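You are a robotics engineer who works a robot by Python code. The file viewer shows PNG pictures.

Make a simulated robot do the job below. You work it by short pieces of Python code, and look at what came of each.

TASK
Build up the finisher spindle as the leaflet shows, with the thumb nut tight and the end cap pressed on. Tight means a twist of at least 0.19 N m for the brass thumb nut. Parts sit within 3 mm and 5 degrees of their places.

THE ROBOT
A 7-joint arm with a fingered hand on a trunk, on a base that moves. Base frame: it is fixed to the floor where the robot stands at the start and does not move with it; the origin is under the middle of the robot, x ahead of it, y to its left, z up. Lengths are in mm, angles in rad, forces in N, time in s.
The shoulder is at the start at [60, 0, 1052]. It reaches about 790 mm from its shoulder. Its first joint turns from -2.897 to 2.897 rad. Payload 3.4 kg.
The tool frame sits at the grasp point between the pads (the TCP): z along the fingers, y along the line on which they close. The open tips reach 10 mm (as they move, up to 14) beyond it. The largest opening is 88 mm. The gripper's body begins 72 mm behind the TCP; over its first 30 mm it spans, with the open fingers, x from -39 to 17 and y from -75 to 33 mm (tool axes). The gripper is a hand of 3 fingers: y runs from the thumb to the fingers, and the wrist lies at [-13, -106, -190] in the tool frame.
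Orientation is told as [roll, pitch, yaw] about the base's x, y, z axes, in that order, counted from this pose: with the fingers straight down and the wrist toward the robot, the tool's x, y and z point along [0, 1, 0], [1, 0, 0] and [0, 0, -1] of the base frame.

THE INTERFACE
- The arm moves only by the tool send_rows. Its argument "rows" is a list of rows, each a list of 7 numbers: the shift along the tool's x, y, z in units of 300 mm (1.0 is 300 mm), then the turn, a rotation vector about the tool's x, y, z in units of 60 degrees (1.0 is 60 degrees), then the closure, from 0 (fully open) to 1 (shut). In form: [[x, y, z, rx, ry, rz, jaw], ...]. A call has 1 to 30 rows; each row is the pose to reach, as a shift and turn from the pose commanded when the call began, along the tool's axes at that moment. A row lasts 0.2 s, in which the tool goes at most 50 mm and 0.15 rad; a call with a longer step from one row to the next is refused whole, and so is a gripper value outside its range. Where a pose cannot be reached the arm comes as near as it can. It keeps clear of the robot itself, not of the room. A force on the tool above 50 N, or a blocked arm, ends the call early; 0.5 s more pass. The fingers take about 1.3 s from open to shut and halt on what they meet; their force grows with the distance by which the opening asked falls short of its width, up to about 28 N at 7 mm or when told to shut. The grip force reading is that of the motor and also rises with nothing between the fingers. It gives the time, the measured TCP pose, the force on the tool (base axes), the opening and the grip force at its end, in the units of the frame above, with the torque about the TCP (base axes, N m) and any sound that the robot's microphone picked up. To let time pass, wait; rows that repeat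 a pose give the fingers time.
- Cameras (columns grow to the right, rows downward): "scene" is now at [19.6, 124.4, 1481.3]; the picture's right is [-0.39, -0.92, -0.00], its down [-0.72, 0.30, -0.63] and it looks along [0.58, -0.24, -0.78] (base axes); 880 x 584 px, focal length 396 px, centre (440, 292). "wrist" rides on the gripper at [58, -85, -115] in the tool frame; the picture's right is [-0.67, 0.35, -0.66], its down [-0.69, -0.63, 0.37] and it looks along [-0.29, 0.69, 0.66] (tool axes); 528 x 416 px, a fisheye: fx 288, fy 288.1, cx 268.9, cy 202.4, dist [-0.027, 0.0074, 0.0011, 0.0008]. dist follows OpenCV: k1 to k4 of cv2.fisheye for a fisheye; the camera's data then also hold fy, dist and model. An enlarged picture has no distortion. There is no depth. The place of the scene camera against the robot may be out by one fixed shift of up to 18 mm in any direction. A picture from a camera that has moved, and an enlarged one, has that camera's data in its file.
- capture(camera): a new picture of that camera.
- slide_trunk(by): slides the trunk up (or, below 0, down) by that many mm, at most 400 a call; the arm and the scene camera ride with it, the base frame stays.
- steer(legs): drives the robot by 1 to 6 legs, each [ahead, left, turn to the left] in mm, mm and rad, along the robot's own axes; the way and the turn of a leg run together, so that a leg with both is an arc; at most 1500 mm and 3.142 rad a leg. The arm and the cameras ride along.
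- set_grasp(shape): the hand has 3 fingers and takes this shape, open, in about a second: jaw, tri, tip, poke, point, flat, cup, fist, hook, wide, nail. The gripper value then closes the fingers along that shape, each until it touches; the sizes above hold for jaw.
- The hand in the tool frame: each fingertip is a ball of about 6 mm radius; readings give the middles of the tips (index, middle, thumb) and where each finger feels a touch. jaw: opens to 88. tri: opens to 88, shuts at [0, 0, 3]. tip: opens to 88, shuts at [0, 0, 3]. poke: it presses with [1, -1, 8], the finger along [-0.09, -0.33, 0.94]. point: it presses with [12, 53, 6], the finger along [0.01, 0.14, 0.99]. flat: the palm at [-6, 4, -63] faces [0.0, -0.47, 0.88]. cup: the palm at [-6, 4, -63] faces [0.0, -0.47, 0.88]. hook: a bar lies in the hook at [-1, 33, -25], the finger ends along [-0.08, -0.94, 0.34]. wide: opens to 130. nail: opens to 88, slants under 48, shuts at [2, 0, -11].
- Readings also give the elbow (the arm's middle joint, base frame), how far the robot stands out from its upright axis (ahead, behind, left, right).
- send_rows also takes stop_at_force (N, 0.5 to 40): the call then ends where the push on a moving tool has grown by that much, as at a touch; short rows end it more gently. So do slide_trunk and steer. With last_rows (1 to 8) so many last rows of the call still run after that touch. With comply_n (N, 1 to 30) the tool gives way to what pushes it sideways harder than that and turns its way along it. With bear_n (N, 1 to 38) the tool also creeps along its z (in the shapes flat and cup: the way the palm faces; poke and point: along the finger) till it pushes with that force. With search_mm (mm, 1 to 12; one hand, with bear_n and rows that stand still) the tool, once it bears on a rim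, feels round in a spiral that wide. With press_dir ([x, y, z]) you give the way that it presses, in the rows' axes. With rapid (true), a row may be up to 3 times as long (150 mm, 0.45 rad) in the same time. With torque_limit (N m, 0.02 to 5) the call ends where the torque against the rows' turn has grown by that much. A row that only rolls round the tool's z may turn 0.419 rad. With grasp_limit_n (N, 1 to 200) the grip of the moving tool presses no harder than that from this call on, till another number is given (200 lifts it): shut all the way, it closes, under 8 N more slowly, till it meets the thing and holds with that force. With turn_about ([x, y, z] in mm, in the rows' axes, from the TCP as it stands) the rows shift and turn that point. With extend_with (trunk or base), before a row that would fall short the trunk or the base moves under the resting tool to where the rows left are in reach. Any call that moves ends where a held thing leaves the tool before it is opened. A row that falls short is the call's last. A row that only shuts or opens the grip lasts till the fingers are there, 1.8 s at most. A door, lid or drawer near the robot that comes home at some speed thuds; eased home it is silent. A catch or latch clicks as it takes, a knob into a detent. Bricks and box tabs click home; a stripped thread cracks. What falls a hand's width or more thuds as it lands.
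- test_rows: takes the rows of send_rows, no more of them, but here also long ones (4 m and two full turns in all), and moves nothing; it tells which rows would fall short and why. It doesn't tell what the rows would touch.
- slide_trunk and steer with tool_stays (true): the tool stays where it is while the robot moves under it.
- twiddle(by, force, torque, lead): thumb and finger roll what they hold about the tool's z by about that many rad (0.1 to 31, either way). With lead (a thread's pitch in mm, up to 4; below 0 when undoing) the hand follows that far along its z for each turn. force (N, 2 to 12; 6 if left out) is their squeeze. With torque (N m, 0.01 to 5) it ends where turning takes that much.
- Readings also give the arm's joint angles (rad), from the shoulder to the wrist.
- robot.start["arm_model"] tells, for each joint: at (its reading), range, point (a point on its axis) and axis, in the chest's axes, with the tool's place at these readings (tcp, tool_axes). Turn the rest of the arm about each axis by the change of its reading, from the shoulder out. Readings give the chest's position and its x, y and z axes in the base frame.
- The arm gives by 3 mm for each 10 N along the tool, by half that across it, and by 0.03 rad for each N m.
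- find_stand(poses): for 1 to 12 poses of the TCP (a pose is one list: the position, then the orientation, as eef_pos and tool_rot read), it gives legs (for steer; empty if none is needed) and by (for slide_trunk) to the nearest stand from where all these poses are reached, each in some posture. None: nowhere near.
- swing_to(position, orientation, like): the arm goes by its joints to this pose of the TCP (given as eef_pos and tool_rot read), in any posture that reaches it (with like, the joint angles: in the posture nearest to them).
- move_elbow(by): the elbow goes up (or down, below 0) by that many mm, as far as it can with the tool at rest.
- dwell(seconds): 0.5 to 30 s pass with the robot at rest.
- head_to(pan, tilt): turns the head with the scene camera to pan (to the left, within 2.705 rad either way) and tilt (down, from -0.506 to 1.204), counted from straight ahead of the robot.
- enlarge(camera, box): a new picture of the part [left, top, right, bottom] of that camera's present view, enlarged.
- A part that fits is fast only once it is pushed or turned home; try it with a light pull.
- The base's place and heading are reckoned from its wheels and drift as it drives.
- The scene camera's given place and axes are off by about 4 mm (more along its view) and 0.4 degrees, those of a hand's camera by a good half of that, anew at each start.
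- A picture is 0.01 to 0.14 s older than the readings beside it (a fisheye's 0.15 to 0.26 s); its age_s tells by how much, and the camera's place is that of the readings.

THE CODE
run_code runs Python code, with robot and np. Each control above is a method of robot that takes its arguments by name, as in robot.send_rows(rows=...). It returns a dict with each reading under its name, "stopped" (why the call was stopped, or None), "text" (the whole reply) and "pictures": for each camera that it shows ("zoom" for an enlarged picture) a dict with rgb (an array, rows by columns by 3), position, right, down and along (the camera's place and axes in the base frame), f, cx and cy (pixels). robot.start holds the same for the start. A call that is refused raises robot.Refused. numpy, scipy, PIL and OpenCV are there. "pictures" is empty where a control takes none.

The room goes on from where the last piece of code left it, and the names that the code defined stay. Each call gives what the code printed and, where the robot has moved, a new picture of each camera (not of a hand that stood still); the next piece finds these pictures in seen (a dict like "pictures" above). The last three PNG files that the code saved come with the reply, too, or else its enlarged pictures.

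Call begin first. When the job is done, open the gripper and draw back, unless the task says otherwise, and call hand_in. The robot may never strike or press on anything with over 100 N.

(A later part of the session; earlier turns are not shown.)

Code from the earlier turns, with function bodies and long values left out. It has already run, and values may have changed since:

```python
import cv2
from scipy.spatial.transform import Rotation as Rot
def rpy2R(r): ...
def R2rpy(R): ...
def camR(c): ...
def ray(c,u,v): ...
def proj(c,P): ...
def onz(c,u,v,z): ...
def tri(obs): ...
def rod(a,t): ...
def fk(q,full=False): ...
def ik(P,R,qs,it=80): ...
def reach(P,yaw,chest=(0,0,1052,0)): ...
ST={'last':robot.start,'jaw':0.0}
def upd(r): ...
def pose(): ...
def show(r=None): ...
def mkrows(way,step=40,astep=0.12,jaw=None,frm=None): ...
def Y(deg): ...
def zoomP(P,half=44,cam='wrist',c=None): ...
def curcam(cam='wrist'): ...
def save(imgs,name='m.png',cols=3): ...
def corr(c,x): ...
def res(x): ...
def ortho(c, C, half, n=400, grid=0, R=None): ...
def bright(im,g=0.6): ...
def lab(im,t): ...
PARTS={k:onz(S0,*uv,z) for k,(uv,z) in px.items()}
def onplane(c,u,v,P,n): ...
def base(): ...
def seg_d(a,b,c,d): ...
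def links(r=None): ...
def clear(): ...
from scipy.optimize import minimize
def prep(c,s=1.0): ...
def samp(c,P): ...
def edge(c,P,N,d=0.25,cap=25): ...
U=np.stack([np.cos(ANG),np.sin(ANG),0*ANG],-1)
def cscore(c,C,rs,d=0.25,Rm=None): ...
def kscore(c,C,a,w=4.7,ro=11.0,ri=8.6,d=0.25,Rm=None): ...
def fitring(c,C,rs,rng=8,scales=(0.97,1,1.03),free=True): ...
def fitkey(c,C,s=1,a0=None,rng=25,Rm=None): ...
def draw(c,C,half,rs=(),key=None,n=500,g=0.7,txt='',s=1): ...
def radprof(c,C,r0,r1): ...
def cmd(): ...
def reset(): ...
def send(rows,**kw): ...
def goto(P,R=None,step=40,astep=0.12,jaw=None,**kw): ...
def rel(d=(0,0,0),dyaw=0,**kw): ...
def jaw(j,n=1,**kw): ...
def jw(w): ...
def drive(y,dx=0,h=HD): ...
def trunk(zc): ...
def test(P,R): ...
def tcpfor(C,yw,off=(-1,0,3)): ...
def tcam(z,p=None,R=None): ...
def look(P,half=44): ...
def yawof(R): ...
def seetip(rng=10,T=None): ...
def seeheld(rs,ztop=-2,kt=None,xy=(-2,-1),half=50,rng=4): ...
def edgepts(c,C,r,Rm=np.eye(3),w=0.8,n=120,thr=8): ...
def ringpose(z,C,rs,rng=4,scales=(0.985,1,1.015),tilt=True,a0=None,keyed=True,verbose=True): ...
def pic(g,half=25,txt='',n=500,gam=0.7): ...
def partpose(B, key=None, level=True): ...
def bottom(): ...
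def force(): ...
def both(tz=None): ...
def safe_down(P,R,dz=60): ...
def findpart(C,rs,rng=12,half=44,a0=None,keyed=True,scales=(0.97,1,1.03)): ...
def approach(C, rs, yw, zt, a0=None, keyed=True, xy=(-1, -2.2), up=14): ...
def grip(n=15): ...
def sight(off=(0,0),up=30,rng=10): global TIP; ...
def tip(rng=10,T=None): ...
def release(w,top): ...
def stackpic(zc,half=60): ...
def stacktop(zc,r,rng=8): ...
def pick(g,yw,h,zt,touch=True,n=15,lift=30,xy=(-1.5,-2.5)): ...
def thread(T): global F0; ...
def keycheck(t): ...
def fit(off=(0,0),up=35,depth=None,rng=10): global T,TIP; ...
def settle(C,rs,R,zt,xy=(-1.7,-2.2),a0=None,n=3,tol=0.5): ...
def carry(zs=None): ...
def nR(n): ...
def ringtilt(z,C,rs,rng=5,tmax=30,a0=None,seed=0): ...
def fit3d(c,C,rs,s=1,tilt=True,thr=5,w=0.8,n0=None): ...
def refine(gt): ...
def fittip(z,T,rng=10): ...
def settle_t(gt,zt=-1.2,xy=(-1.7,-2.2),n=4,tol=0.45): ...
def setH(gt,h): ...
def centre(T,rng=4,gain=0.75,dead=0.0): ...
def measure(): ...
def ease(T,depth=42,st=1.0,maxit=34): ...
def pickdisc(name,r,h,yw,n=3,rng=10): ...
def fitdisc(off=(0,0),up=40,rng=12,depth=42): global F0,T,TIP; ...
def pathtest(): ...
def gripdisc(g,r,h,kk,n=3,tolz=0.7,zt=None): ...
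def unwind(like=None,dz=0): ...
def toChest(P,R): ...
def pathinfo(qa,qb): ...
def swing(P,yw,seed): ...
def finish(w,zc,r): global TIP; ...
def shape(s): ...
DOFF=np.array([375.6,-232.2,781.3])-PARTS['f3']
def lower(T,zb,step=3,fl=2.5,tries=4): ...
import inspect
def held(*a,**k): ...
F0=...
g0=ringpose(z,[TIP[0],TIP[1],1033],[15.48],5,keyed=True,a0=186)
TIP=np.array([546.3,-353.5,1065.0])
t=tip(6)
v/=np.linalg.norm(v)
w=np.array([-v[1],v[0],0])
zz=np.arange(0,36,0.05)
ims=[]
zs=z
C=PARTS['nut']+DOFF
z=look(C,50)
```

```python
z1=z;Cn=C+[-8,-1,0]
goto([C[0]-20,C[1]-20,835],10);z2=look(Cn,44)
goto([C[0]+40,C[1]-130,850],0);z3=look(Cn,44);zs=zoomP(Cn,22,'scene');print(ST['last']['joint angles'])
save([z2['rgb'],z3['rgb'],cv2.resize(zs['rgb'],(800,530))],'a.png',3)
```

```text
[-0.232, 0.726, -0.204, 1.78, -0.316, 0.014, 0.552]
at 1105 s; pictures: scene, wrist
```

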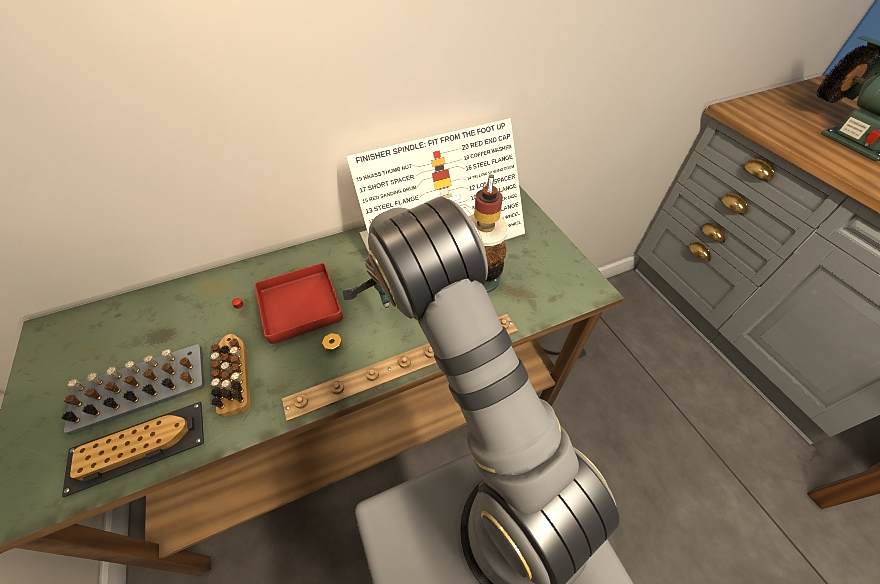

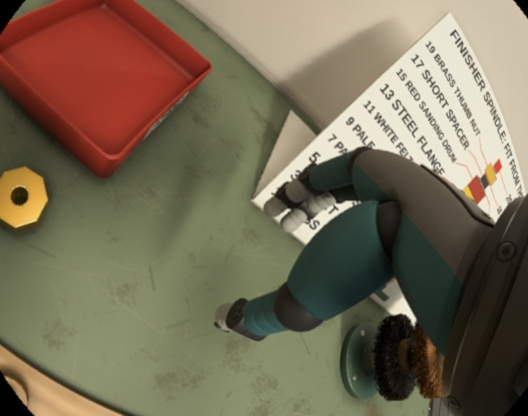

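```python
save([z2['rgb'],z3['rgb']],'b.png',2);save([zs['rgb']],'c.png',1)
```

```text
at 1105 s; pictures: b.png, c.png
```

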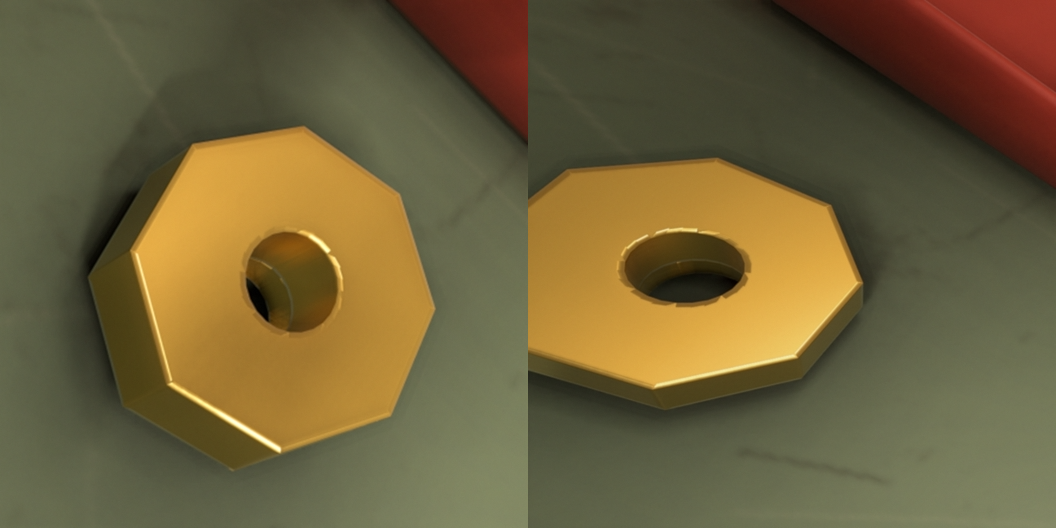

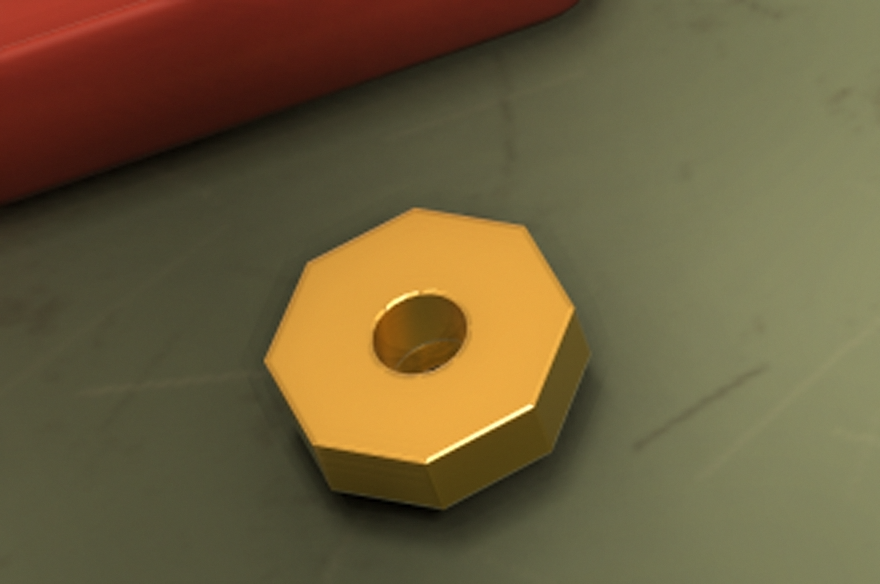

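```python
def octpts(a,ap,m=9,span=0.8):
    ang=np.radians(a+45*np.arange(8));N=np.stack([np.cos(ang),np.sin(ang),0*ang],-1);Tt=np.stack([-np.sin(ang),np.cos(ang),0*ang],-1)
    s=np.linspace(-span,span,m)*ap*np.tan(np.pi/8)
    return (N[:,None]*ap+Tt[:,None]*s[None,:,None]).reshape(-1,3),np.repeat(N,m,0)
def octscore(z,C,a,ap,d=0.4,Rm=np.eye(3),rh=6.4):
    P,N=octpts(a,ap);P=np.vstack([P,U[::2]*rh*ap/AP])@Rm.T;N=np.vstack([N,U[::2]])@Rm.T
    return edge(z,np.asarray(C)[...,None,:]+P,N,d).mean(-1)
AP=19.4
def octfit(z,C,a0=None,rng=5,aps=None,da=22.5):
    C=np.array(C,float);t=np.arange(-rng,rng+.01,0.6);G=C+np.stack(list(np.meshgrid(t,t,indexing='ij'))+[np.zeros((len(t),len(t)))],-1);best=(-1,)
    for ap in (aps or [AP*0.98,AP,AP*1.02]):
        for a in (np.arange(0,45,2.5) if a0 is None else a0+np.arange(-da,da+.1,2.5)):
            S=octscore(z,G,a,ap,0.5);i=np.unravel_index(S.argmax(),S.shape)
            if S[i]>best[0]:best=(S[i],G[i],a,ap)
    x0=np.r_[best[1][:2],best[2]/3,best[3]]
    o=minimize(lambda x:-octscore(z,[x[0],x[1],C[2]],x[2]*3,x[3],0.25),x0,method='Nelder-Mead',options={'initial_simplex':x0+np.vstack([np.zeros(4),np.eye(4)*0.3]),'xatol':0.01,'fatol':0.001})
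    Cp=np.r_[o.x[:2],C[2]];Cs=z['position']+(Cp-z['position'])*AP/o.x[3]
    print('oct plane',Cp,'scale',Cs,'a',round(o.x[2]*3,1),'ap',round(o.x[3],2),'sc',round(-o.fun,1))
    return dict(C=Cs,Cp=Cp,a=o.x[2]*3,ap=o.x[3],z=z,sc=-o.fun)
def octpic(g,half=28,dz=0,n=480):
    im=bright(ortho(g['z'],g['C']-[0,0,dz],half,n),.8).copy();k=n/2/half
    P,_=octpts(g['a'],AP,5);P=np.vstack([P,U[::3]*6.4,[[0,0,0]]])
    for q in P: cv2.circle(im,(int(round((n/2-.5-q[1]*k)*16)),int(round((n/2-.5-q[0]*k)*16))),18,(0,255,255),-1,cv2.LINE_AA,4)
    return lab(im,'dz %.1f'%dz)
gs=[octfit(zz_,Cn,rng=5,aps=[18.6,19,19.4,19.8]) for zz_ in (z1,z2,z3)]
A=np.zeros((3,3));b=np.zeros(3)
for q in gs:
    d=q['Cp']-q['z']['position'];d/=np.linalg.norm(d);M=np.eye(3)-np.outer(d,d);A+=M;b+=M@q['z']['position']
print('tri',np.linalg.solve(A,b))
save([octpic(gs[1],dz=d) for d in (0,10,11,12,13,14)],'d.png',3)
```

```text
oct plane [449.79  24.42 779.  ] scale [449.46  24.59 779.61] a 17.0 ap 19.48 sc 23.7
oct plane [448.55  21.   779.  ] scale [447.97  21.16 779.96] a 18.2 ap 19.51 sc 24.7
oct plane [450.4   24.53 779.  ] scale [450.63  24.96 777.86] a 17.8 ap 19.28 sc 21.9
tri [449.39  23.23 779.56]
at 1105 s; pictures: d.png
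```

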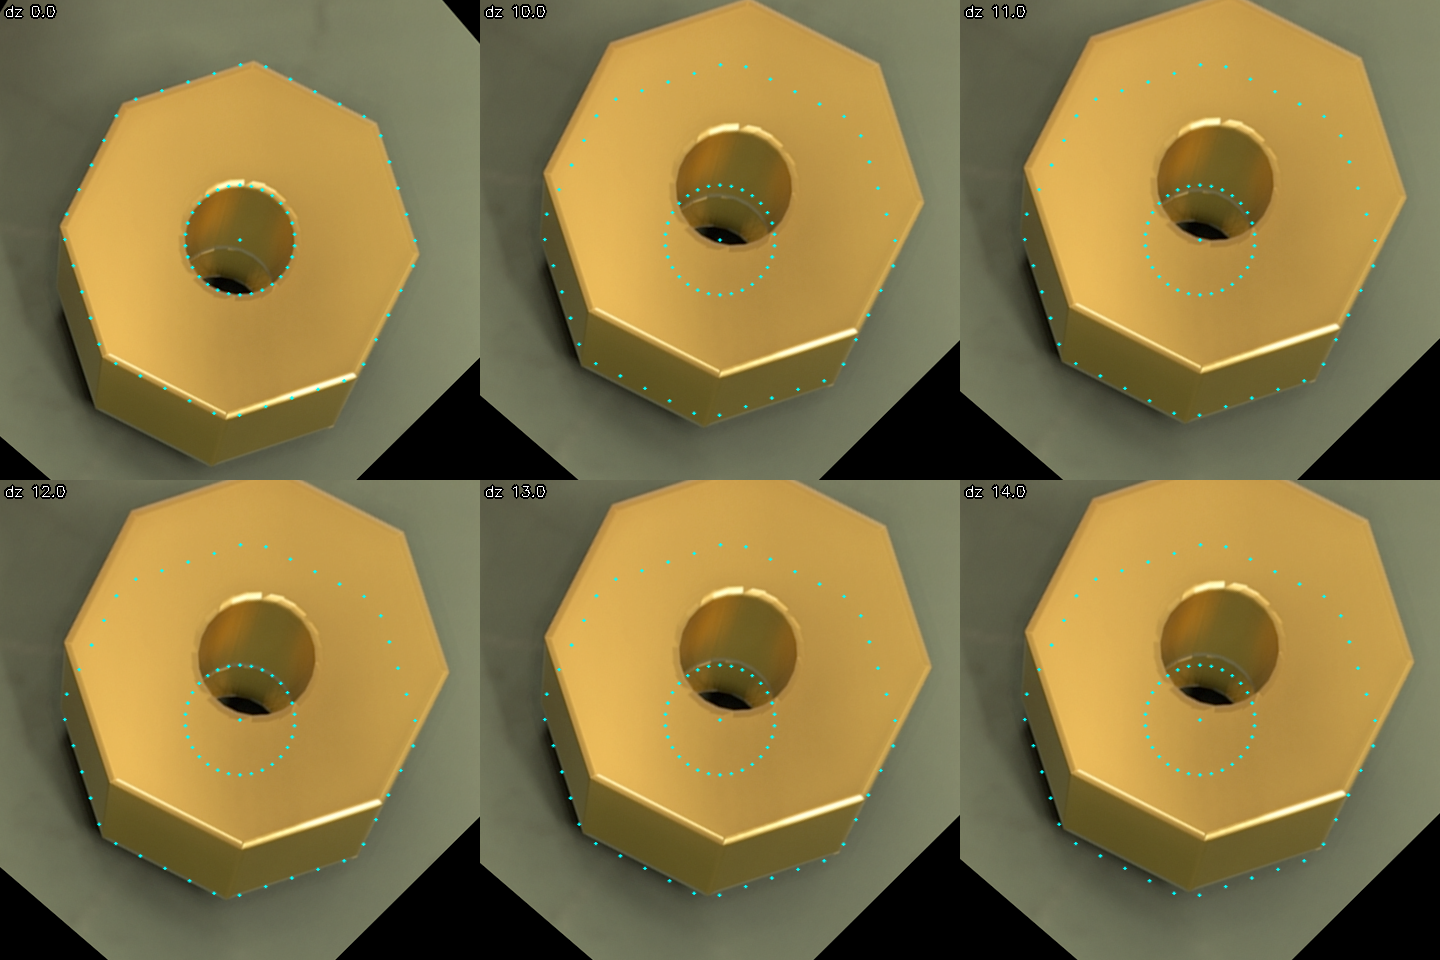

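```python
Cn=np.array([449.4,23.2,779.5]);yw=17.7-45;NT=np.array([-2.0,-2.4,-5.5])
goto(tcpfor(Cn+[0,0,60],yw,NT),yw,jaw=jw(52));goto(tcpfor(Cn+[0,0,22],yw,NT),yw,step=15)
g=octfit(look(Cn,55),Cn,17.7,rng=4,da=5);yw=g['a']-45
goto(tcpfor(g['C']+[0,0,8],yw,NT),yw,step=6,stop_at_force=3)
g=octfit(look(g['C'],55),g['C'],g['a'],rng=3,da=2.5)
goto(tcpfor(g['C'],yw,NT),yw,step=4,stop_at_force=3)
g=octfit(look(g['C'],60),g['C'],g['a'],rng=3,da=2.5);p,R=cmd();print('in tool',R.T@(g['C']-p),g['a']-yawof(R),ST['last']['joint angles'])
save([octpic(g,35),g['z']['rgb']],'d.png',2)
```

```text
oct plane [451.39  26.23 779.5 ] scale [451.65  25.76 778.8 ] a 17.3 ap 19.3 sc 22.4
oct plane [450.88  25.96 778.8 ] scale [450.68  26.37 779.32] a 18.3 ap 19.49 sc 20.9
oct plane [451.12  25.17 779.32] scale [450.65  26.13 780.44] a 17.8 ap 19.6 sc 20.2
in tool [-2.3  -2.45 -6.6 ] 45.37757293350808 [-1.026, 1.22, -0.724, 1.506, 0.115, 0.375, 1.274]
at 1110 s; pictures: scene, wrist, d.png
```

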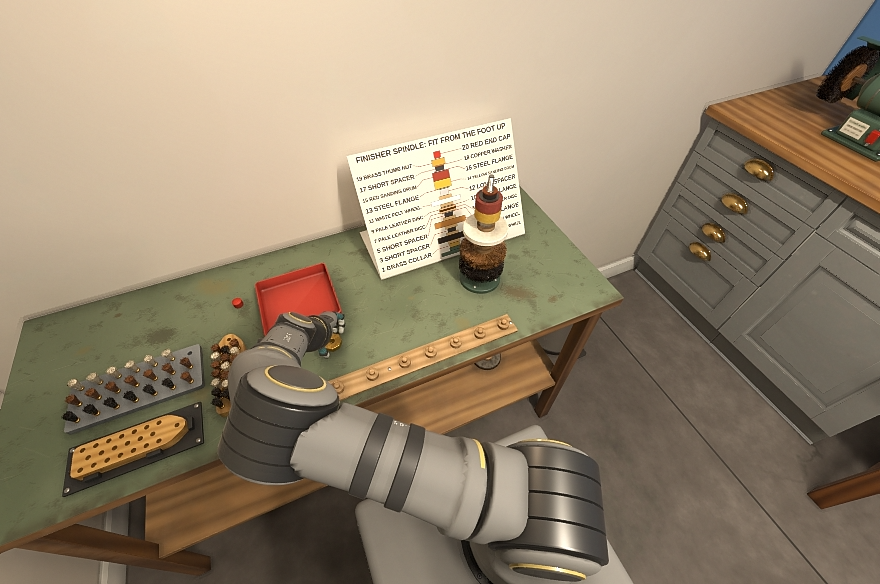

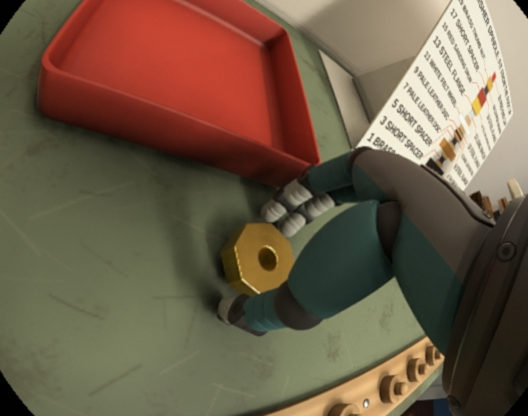

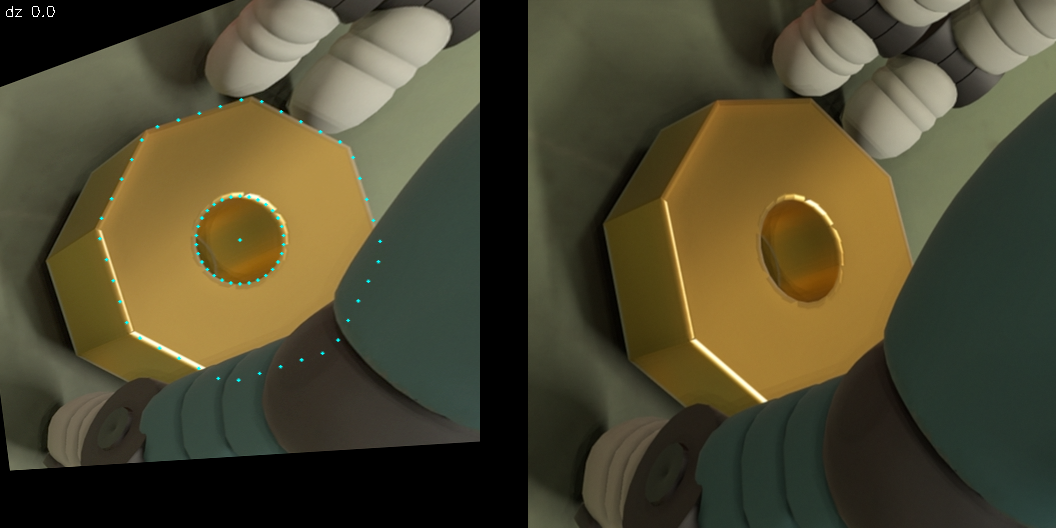

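```python
rel([0,0,0.7]);F0=force()
grip(12);rel([0,0,25],step=6);print(force()-F0)
def octtilt(g):
    # refine centre, tilt, angle and scale on the visible edges
    z=g['z'];x0=np.r_[g['C'],0,0,g['a']/3]
    def f(x):
        Rm=Rot.from_rotvec(np.radians([x[3]*3,x[4]*3,0])).as_matrix();return -octscore(z,x[:3],x[5]*3,AP,0.25,Rm)
    o=minimize(f,x0,method='Nelder-Mead',options={'initial_simplex':x0+np.vstack([np.zeros(6),np.eye(6)*0.3]),'xatol':0.005,'fatol':0.0005,'maxiter':3000})
    n=Rot.from_rotvec(np.radians([o.x[3]*3,o.x[4]*3,0])).as_matrix()[:,2]
    return dict(g,C=o.x[:3],n=n,a=o.x[5]*3,sc=-o.fun)
def heldnut(t=None,da=5,rng=3,half=60):
    p,R=cmd();t=HN['t'] if t is None else t;C=p+R@t
    g=octtilt(octfit(look(C,half),C,yawof(R)+HN.get('ar',0),rng=rng,da=da))
    HN.update(t=R.T@(g['C']-p),n=R.T@g['n'],ar=g['a']-yawof(R));print('  nut in tool',HN['t'],'n',np.degrees(HN['n'][:2]),'ar',round(HN['ar'],1),'sc',round(g['sc'],1));return g
HN={}
g=heldnut(NT);show();save([octpic(g,35),g['z']['rgb']],'d.png',2)
```

```text
w 32.7 g 11.8 [[6.4, 20.8, 3.4], [-9.5, 22.1, 2.7], [0.6, -25.7, 1.8]] [[5.9, 18.0, 2.7], [-8.7, 18.0, 2.5], [-0.1, -20.7, 1.9]] [-0.04, -0.08, 0.08]
[ 0.2  -0.35 -1.72]
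oct plane [451.14  25.52 805.04] scale [451.03  25.75 805.3 ] a -27.8 ap 19.45 sc 18.6
  nut in tool [-2.42 -1.94 -5.77] n [-1.53 -0.16] ar 0.1 sc 19.1
t 1115.6 pos [454.5, 27.3, 799.6] rot [  0.     0.06 -27.9 ] F [0.2, -0.2, -1.9] T [0.01, -0.01, -0.01] w 32.6 g 11.6
at 1116 s; pictures: scene, wrist, d.png
```

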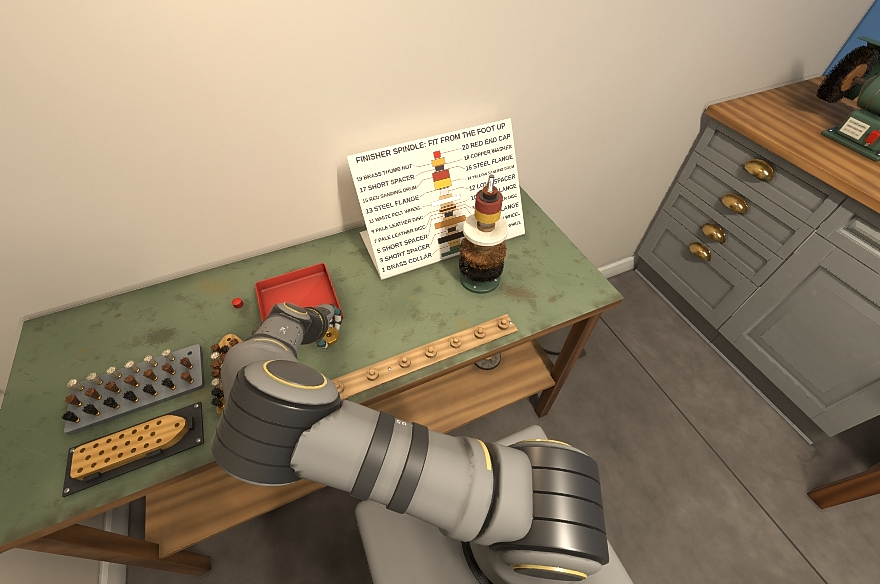

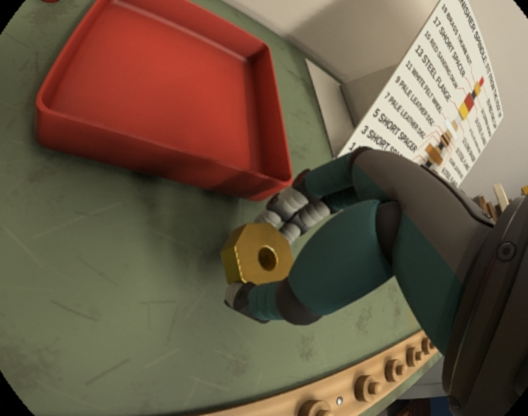

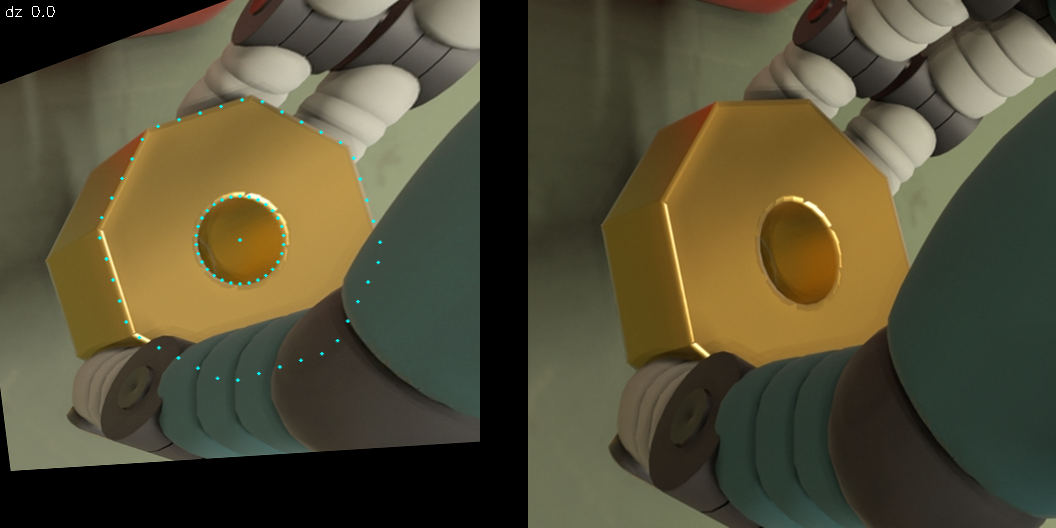

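```python
goto([450,0,950],-20,step=25);goto([450,-100,1130],0,step=30);print(ST['last']['joint angles'])
goto([460,-300,1135],0,step=30);print(ST['last']['joint angles'],ST['last']['chest position'],ST['last']['elbow'] if 'elbow' in ST['last'] else ST['last'].keys())
def yawtest(y0,y1,z=1075):
    ys=np.arange(y0,y1-1,-15);way=[([TIP[0],TIP[1],1135],Y(0)),([TIP[0],TIP[1],1135],Y(y0)),([TIP[0],TIP[1],z],Y(y0))]+[([TIP[0],TIP[1],z],Y(y)) for y in ys[1:]]
    rows=mkrows(way,step=1000,astep=3,frm=cmd());print(y0,y1,z,robot.test_rows(rows=rows)['text'][:500])
yawtest(90,-120);yawtest(60,-90);yawtest(45,-90,1043)
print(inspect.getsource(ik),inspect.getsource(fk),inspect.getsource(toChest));print([ (j['range']) for j in robot.start['arm_model']['joints']] if 'joints' in robot.start['arm_model'] else robot.start['arm_model'])
```

```text
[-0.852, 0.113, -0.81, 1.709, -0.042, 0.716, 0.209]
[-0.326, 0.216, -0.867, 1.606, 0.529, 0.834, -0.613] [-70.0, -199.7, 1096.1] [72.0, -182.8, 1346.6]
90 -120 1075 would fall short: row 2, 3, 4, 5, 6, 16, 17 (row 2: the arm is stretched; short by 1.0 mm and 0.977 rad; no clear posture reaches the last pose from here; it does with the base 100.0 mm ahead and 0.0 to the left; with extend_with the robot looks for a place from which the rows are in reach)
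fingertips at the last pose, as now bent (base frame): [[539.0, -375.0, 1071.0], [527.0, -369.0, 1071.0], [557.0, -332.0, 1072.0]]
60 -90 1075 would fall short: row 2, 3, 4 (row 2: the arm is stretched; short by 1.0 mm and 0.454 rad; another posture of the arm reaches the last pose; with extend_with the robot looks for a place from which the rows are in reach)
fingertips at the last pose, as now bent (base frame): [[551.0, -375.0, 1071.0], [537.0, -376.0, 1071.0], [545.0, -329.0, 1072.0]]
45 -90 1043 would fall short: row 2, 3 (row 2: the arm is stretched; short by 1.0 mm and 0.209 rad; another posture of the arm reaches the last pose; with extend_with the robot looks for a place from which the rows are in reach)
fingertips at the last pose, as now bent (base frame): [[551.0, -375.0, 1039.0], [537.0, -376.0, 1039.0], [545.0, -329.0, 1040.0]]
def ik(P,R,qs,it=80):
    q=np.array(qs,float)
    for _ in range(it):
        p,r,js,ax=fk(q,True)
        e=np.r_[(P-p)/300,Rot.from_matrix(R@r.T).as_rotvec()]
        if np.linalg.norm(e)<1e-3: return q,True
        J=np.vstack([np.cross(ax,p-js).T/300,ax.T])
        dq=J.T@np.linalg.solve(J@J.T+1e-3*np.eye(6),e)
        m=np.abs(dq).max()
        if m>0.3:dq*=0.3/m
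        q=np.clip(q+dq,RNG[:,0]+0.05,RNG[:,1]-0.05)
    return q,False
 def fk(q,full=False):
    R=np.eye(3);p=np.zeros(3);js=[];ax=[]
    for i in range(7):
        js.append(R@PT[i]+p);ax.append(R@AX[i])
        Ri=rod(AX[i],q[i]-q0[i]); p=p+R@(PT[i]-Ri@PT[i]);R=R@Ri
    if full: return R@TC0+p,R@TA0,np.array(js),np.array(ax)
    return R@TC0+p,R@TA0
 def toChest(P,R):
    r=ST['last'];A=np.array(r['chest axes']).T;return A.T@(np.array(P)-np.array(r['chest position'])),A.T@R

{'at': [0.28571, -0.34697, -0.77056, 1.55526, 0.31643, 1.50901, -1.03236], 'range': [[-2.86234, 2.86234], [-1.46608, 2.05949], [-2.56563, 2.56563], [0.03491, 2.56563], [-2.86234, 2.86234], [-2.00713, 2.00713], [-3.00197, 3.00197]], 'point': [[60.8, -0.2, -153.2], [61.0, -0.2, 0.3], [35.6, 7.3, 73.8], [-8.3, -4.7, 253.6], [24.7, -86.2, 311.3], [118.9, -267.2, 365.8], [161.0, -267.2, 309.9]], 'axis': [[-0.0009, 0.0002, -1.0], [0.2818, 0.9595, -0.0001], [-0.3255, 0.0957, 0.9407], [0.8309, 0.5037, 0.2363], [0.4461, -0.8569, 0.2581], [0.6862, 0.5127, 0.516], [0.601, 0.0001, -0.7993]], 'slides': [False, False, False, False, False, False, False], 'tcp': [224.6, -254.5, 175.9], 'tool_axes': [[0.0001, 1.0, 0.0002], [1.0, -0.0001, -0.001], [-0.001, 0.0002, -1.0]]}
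at 1122 s; pictures: scene, wrist
```

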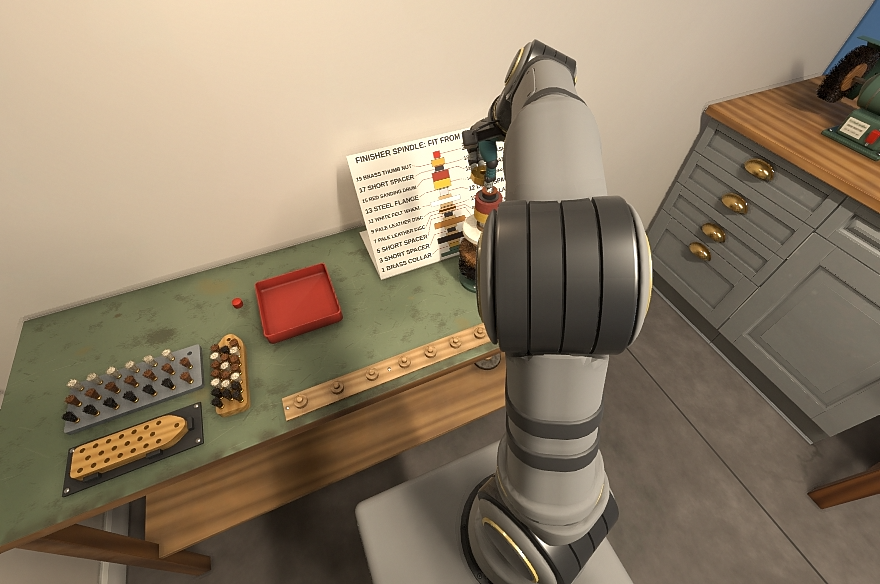

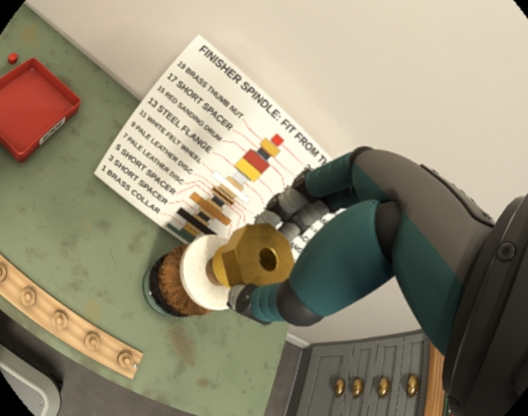

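```python
goto([350,-230,1140],0,step=30)
drive(-290,dx=-20);show();print(ST['last']['joint angles'],ST['last']['chest position'])
yawtest(120,-120);yawtest(90,-120);yawtest(90,-120,1043)
g=heldnut()
```

```text
base [60.0, -289.9, 0.115] tcp [479.3, -324.0, 1137.9]
t 1125.2 pos [479.3, -324.0, 1137.9] rot [ 0.17 -0.23  0.06] F [0.3, -0.5, -1.4] T [-0.01, -0.03, 0.03] w 32.3 g 12.3
[-0.415, -0.412, -0.578, 2.091, -0.246, 0.759, 0.042] [59.5, -290.7, 1096.7]
120 -120 1075 would fall short: row 2 (row 2: joint 6 at its end (1 is at the shoulder); short by 0.0 mm and 0.122 rad; another posture of the arm reaches the last pose; with extend_with the robot looks for a place from which the rows are in reach)
fingertips at the last pose, as now bent (base frame): [[541.0, -375.0, 1072.0], [529.0, -369.0, 1072.0], [560.0, -332.0, 1073.0]]
90 -120 1075 every row is in reach
fingertips at the last pose, as now bent (base frame): [[541.0, -375.0, 1072.0], [529.0, -369.0, 1072.0], [560.0, -332.0, 1073.0]]
90 -120 1043 every row is in reach
fingertips at the last pose, as now bent (base frame): [[541.0, -375.0, 1040.0], [529.0, -369.0, 1040.0], [560.0, -332.0, 1041.0]]
oct plane [ 477.27 -326.43 1143.66] scale [ 478.97 -327.66 1141.47] a -0.5 ap 19.01 sc 17.6
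  nut in tool [-3.15 -0.91 -4.34] n [-1.81 -0.43] ar -0.1 sc 18.8
at 1125 s; pictures: scene, wrist, 1609_zoom.png
```

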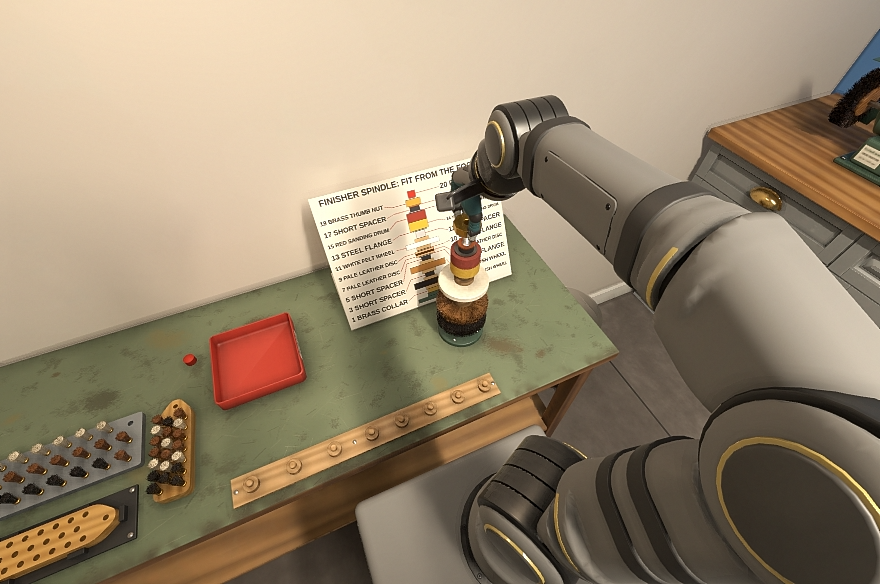

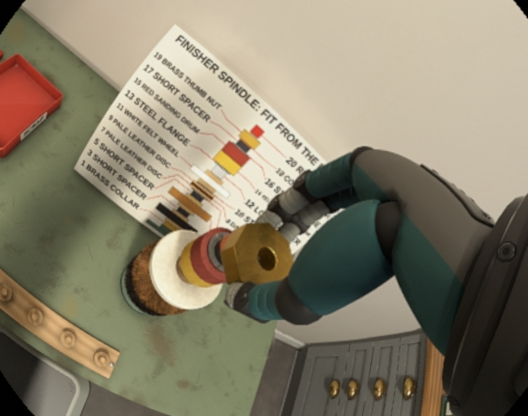

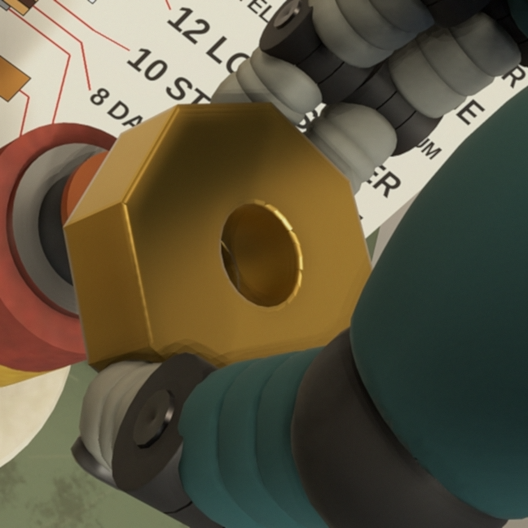

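```python
HN['t']=np.array([-2.4,-1.95,-5.7]);NB=HN['t']+[0,0,18]
def nutpose(B,yw): R=Y(yw);return np.array(B)-R@NB,R
def nutbot(): p,R=cmd();return p+R@NB
goto(*nutpose(TIP+[0,0,60],0));goto(*nutpose(TIP+[0,0,60],80),astep=0.15);print(ST['last']['joint angles'])
goto(*nutpose(TIP+[0,0,45],80),step=10)
t=tip(10);z=look(t['C']-[0,0,30],55)
t2=fittip(z,t['C'],3)
gw=ringpose(z,t['C']-[0,0,32.5],[15.48],3,keyed=False)
save([pic(t,20),pic(gw,35),z['rgb']],'d.png',3)
```

```text
[-0.017, 0.55, -0.815, 1.211, 0.979, 1.805, -1.951]
tip plane [ 549.75 -354.51 1065.  ] scale [ 548.9  -355.26 1066.85] r [4.99] inl 102 inner 1.2
tip plane [ 548.82 -355.26 1066.85] scale [ 548.99 -355.11 1066.47] r [4.93] inl 96 inner 1.3
ring at plane [ 548.6  -355.24 1034.35] by scale [ 548.77 -355.09 1033.91] r [15.45] tilt [-0.49 -0.04] inl 92 104 sc 21.7 key None 0.0
at 1130 s; pictures: scene, wrist, d.png
```

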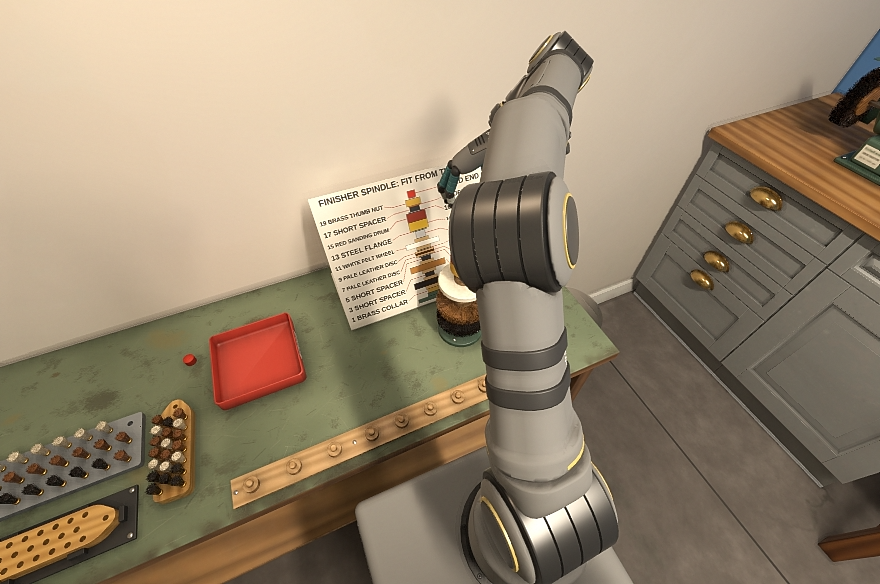

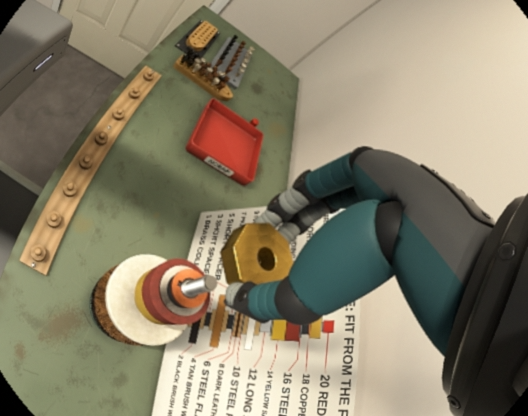

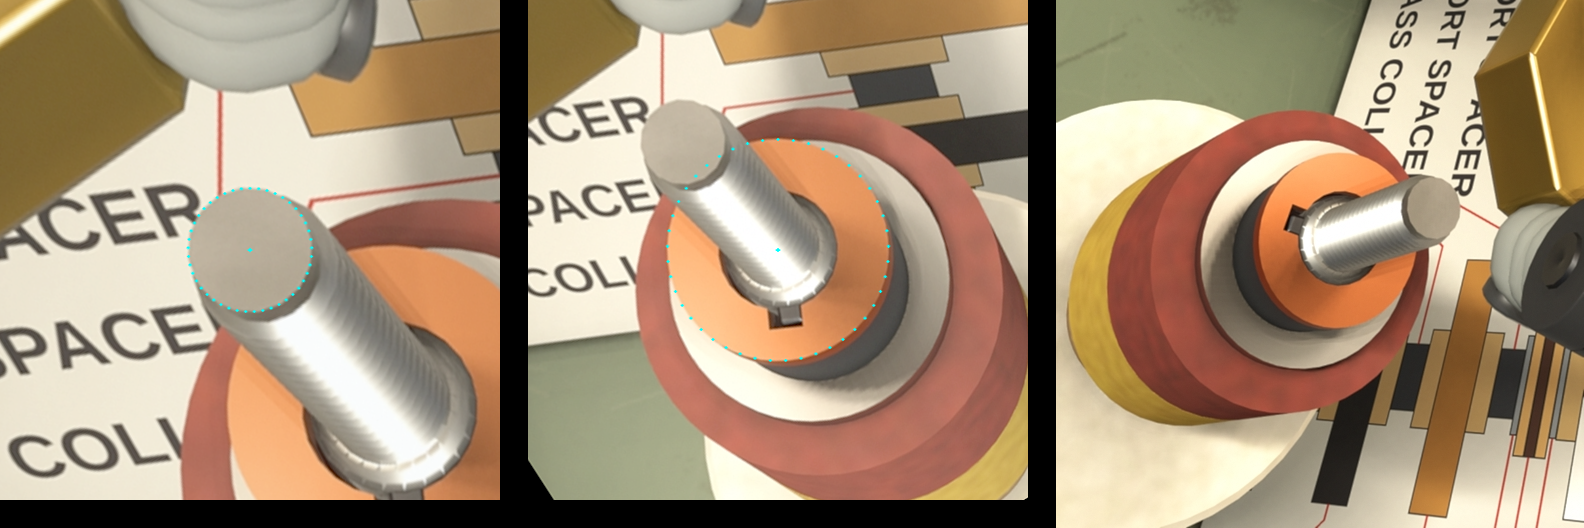

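```python
T=(t['C']+t2['C'])/2;RINGS=[]
for dz,r0 in ((-32.6,15.45),(-47.1,21),(-50.1,27)):
    rr=np.arange(r0-2.5,r0+2.5,0.05);sc=[edge(z,T+[0,0,dz]+U*r_,U,0.3).mean() for r_ in rr];r1=rr[np.argmax(sc)]
    f=fit3d(z,T+[0,0,dz],[r1],1,tilt=False);print(dz,r1,f['C']-T,f['r'],f['inl']);RINGS.append((f['C']-T,f['r'][0]))
def axisfit(z,T,rng=3,free=True):
    P=np.vstack([c+U*r_ for c,r_ in RINGS]);N=np.vstack([U]*len(RINGS))
    t=np.arange(-rng,rng+.01,0.4);G=T+np.stack(list(np.meshgrid(t,t,indexing='ij'))+[np.zeros((len(t),len(t)))],-1)
    S=edge(z,G[...,None,:]+P,N,0.4).mean(-1);x0=G[np.unravel_index(S.argmax(),S.shape)]
    o1=minimize(lambda x:-edge(z,np.r_[x,T[2]]+P,N,0.2).mean(),x0[:2],method='Nelder-Mead',options={'initial_simplex':x0[:2]+np.vstack([np.zeros(2),np.eye(2)*0.3]),'xatol':0.01,'fatol':0.001})
    x0=np.r_[o1.x,T[2]];v=x0-z['position'];v/=np.linalg.norm(v)
    o=minimize(lambda x:-edge(z,x+P,N,0.2).mean(),x0,method='Nelder-Mead',options={'initial_simplex':x0+np.array([[0,0,0],[.3,0,0],[0,.3,0],v]),'xatol':0.01,'fatol':0.001})
    print('  axis plane',x0,round(-o1.fun,1),'free',o.x,round(-o.fun,1))
    im=z['rgb'].copy()
    for u in proj(z,o.x+P[::2]): cv2.circle(im,(int(u[0]*16-8),int(u[1]*16-8)),14,(0,255,255),-1,cv2.LINE_AA,4)
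    return o.x,x0,im
print(axisfit(z,T)[:2]);ims=[]
goto(*nutpose(T+[0,0,15],80),step=10);goto(*nutpose(T+[0,0,4],80),step=4);F0=force()
for i in range(2):
    z=look(T-[0,0,20],75);a,b,im=axisfit(z,T);ims.append(im);T=0.6*a+0.4*b;e=T-nutbot();print('err',e)
    if np.hypot(*e[:2])>0.4: rel([e[0],e[1],0])
g=heldnut(np.array([-2.4,-1.95,-5.7]));save(ims+[octpic(g,30)],'d.png',3)
```

```text
-32.6 15.500000000000036 [ -0.25   0.04 -32.6 ] [15.49] 93
-47.1 21.30000000000004 [  0.69   0.33 -47.1 ] [21.03] 94
-50.1 27.95000000000005 [  0.21  -0.24 -50.1 ] [27.93] 88
  axis plane [ 548.92 -355.2  1066.66] 20.3 free [ 548.91 -355.21 1066.72] 20.3
(array([ 548.91, -355.21, 1066.72]), array([ 548.92, -355.2 , 1066.66]))
  axis plane [ 547.57 -356.07 1066.66] 17.3 free [ 547.65 -355.99 1066.45] 17.3
err [-1.31 -0.62 -4.06]
  axis plane [ 546.48 -356.92 1066.53] 17.3 free [ 546.58 -356.82 1066.25] 17.4
err [-1.32 -0.65 -4.03]
oct plane [ 546.58 -357.18 1088.04] scale [ 546.29 -357.46 1088.46] a 81.6 ap 19.48 sc 18.9
  nut in tool [-1.92 -2.67 -6.09] n [-1.51 -0.5 ] ar -0.2 sc 19.3
at 1134 s; pictures: scene, wrist, d.png
```

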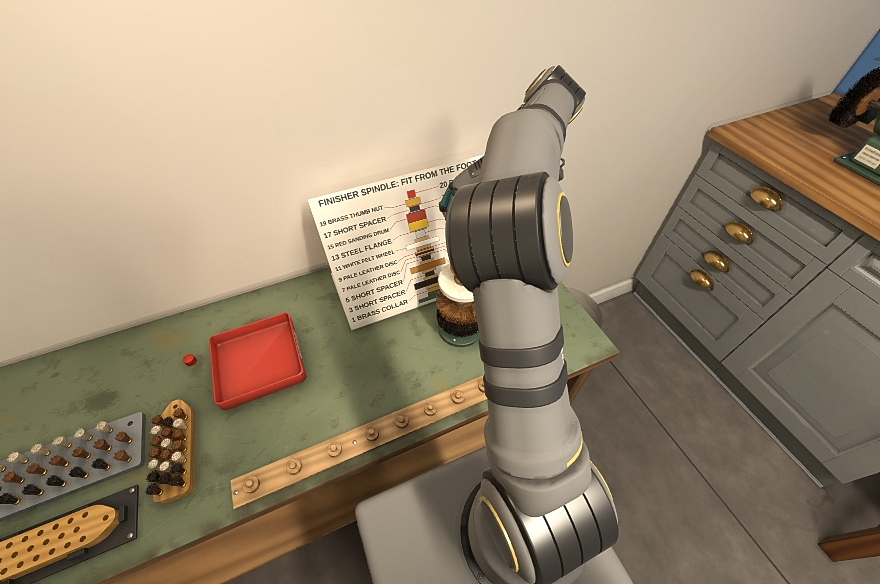

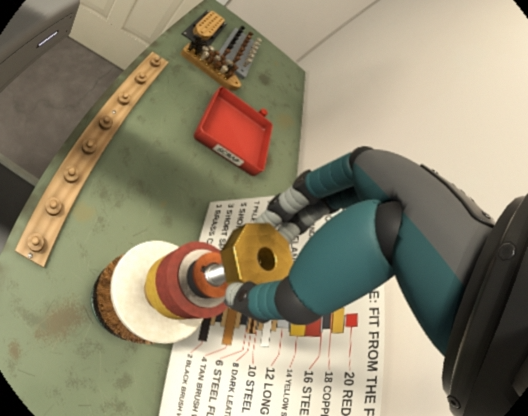

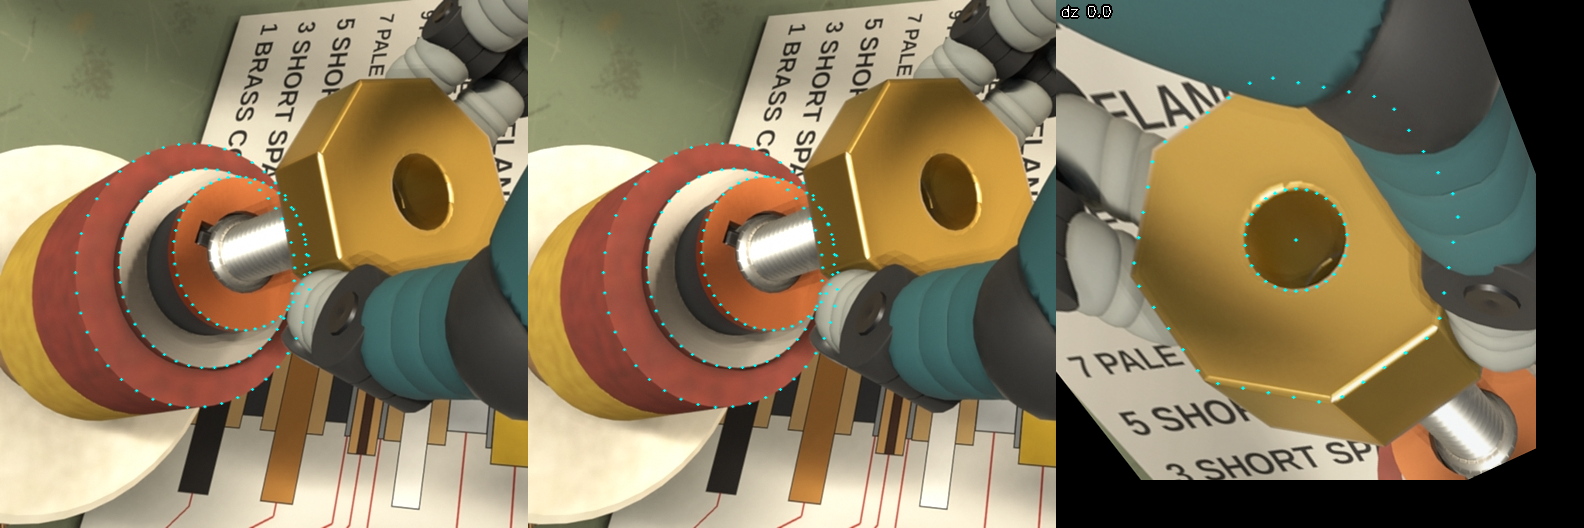

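```python
NB=np.array([-2.2,-2.3,12.3])
def recentre(n=4,tol=0.45,gain=0.8):
    global T
    for i in range(n):
        z=look(T-[0,0,20],75);a,b,im=axisfit(z,T);T=0.6*a+0.4*b;e=T-nutbot();print('err',e)
        if np.hypot(*e[:2])<tol or i==n-1:break
        rel([gain*e[0],gain*e[1],0])
    return e,im
e,im=recentre();ims=[im]
rel([0,0,e[2]+1.5],step=1.5);e,im=recentre();ims.append(im)
F0=force();print('F0',F0)
r=rel([0,0,-8],step=0.8,stop_at_force=2.5);print(force()-F0,ST['last']['torque'])
e,im=recentre(1);ims.append(im);save(ims,'d.png',3)
```

```text
axis plane [ 547.61 -355.28 1066.36] 14.8 free [ 547.33 -355.58 1067.22] 15.0
err [ 0.94  1.76 -3.16]
  axis plane [ 548.07 -355.07 1066.88] 15.2 free [ 548.   -355.12 1067.05] 15.2
err [ 0.85  0.93 -2.93]
  axis plane [ 548.37 -355.52 1066.98] 15.4 free [ 548.42 -355.47 1066.86] 15.4
err [ 0.76 -0.18 -3.17]
  axis plane [ 548.57 -356.98 1066.91] 15.9 free [ 548.75 -356.77 1066.27] 16.0
err [ 0.53 -1.45 -3.5 ]
  axis plane [ 547.35 -357.08 1066.52] 14.9 free [ 548.1  -356.34 1064.33] 16.4
err [-0.45 -1.55 -2.94]
  axis plane [ 547.41 -356.77 1065.21] 15.8 free [ 547.02 -357.17 1066.41] 16.0
err [-0.77 -0.69 -2.39]
  axis plane [ 546.9  -356.43 1065.93] 15.5 free [ 547.03 -356.21 1065.39] 15.6
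err [-0.43  0.51 -2.73]
  axis plane [ 547.14 -355.85 1065.61] 15.2 free [ 546.76 -356.25 1066.81] 15.4
err [-0.12  0.27 -2.02]
F0 [ 0.28 -0.14 -1.47]
STOPPED: stopped in row 8: the force on the tool changed by as much as was asked; the commanded pose now lies on the row's line, as far along as the tool got
[-0.65  0.16  1.31] [0.04, -0.01, -0.01]
  axis plane [ 548.62 -356.49 1066.33] 14.5 free [ 548.73 -356.39 1066.02] 14.5
err [-0.19  0.07  2.23]
at 1141 s; pictures: scene, wrist, d.png
```

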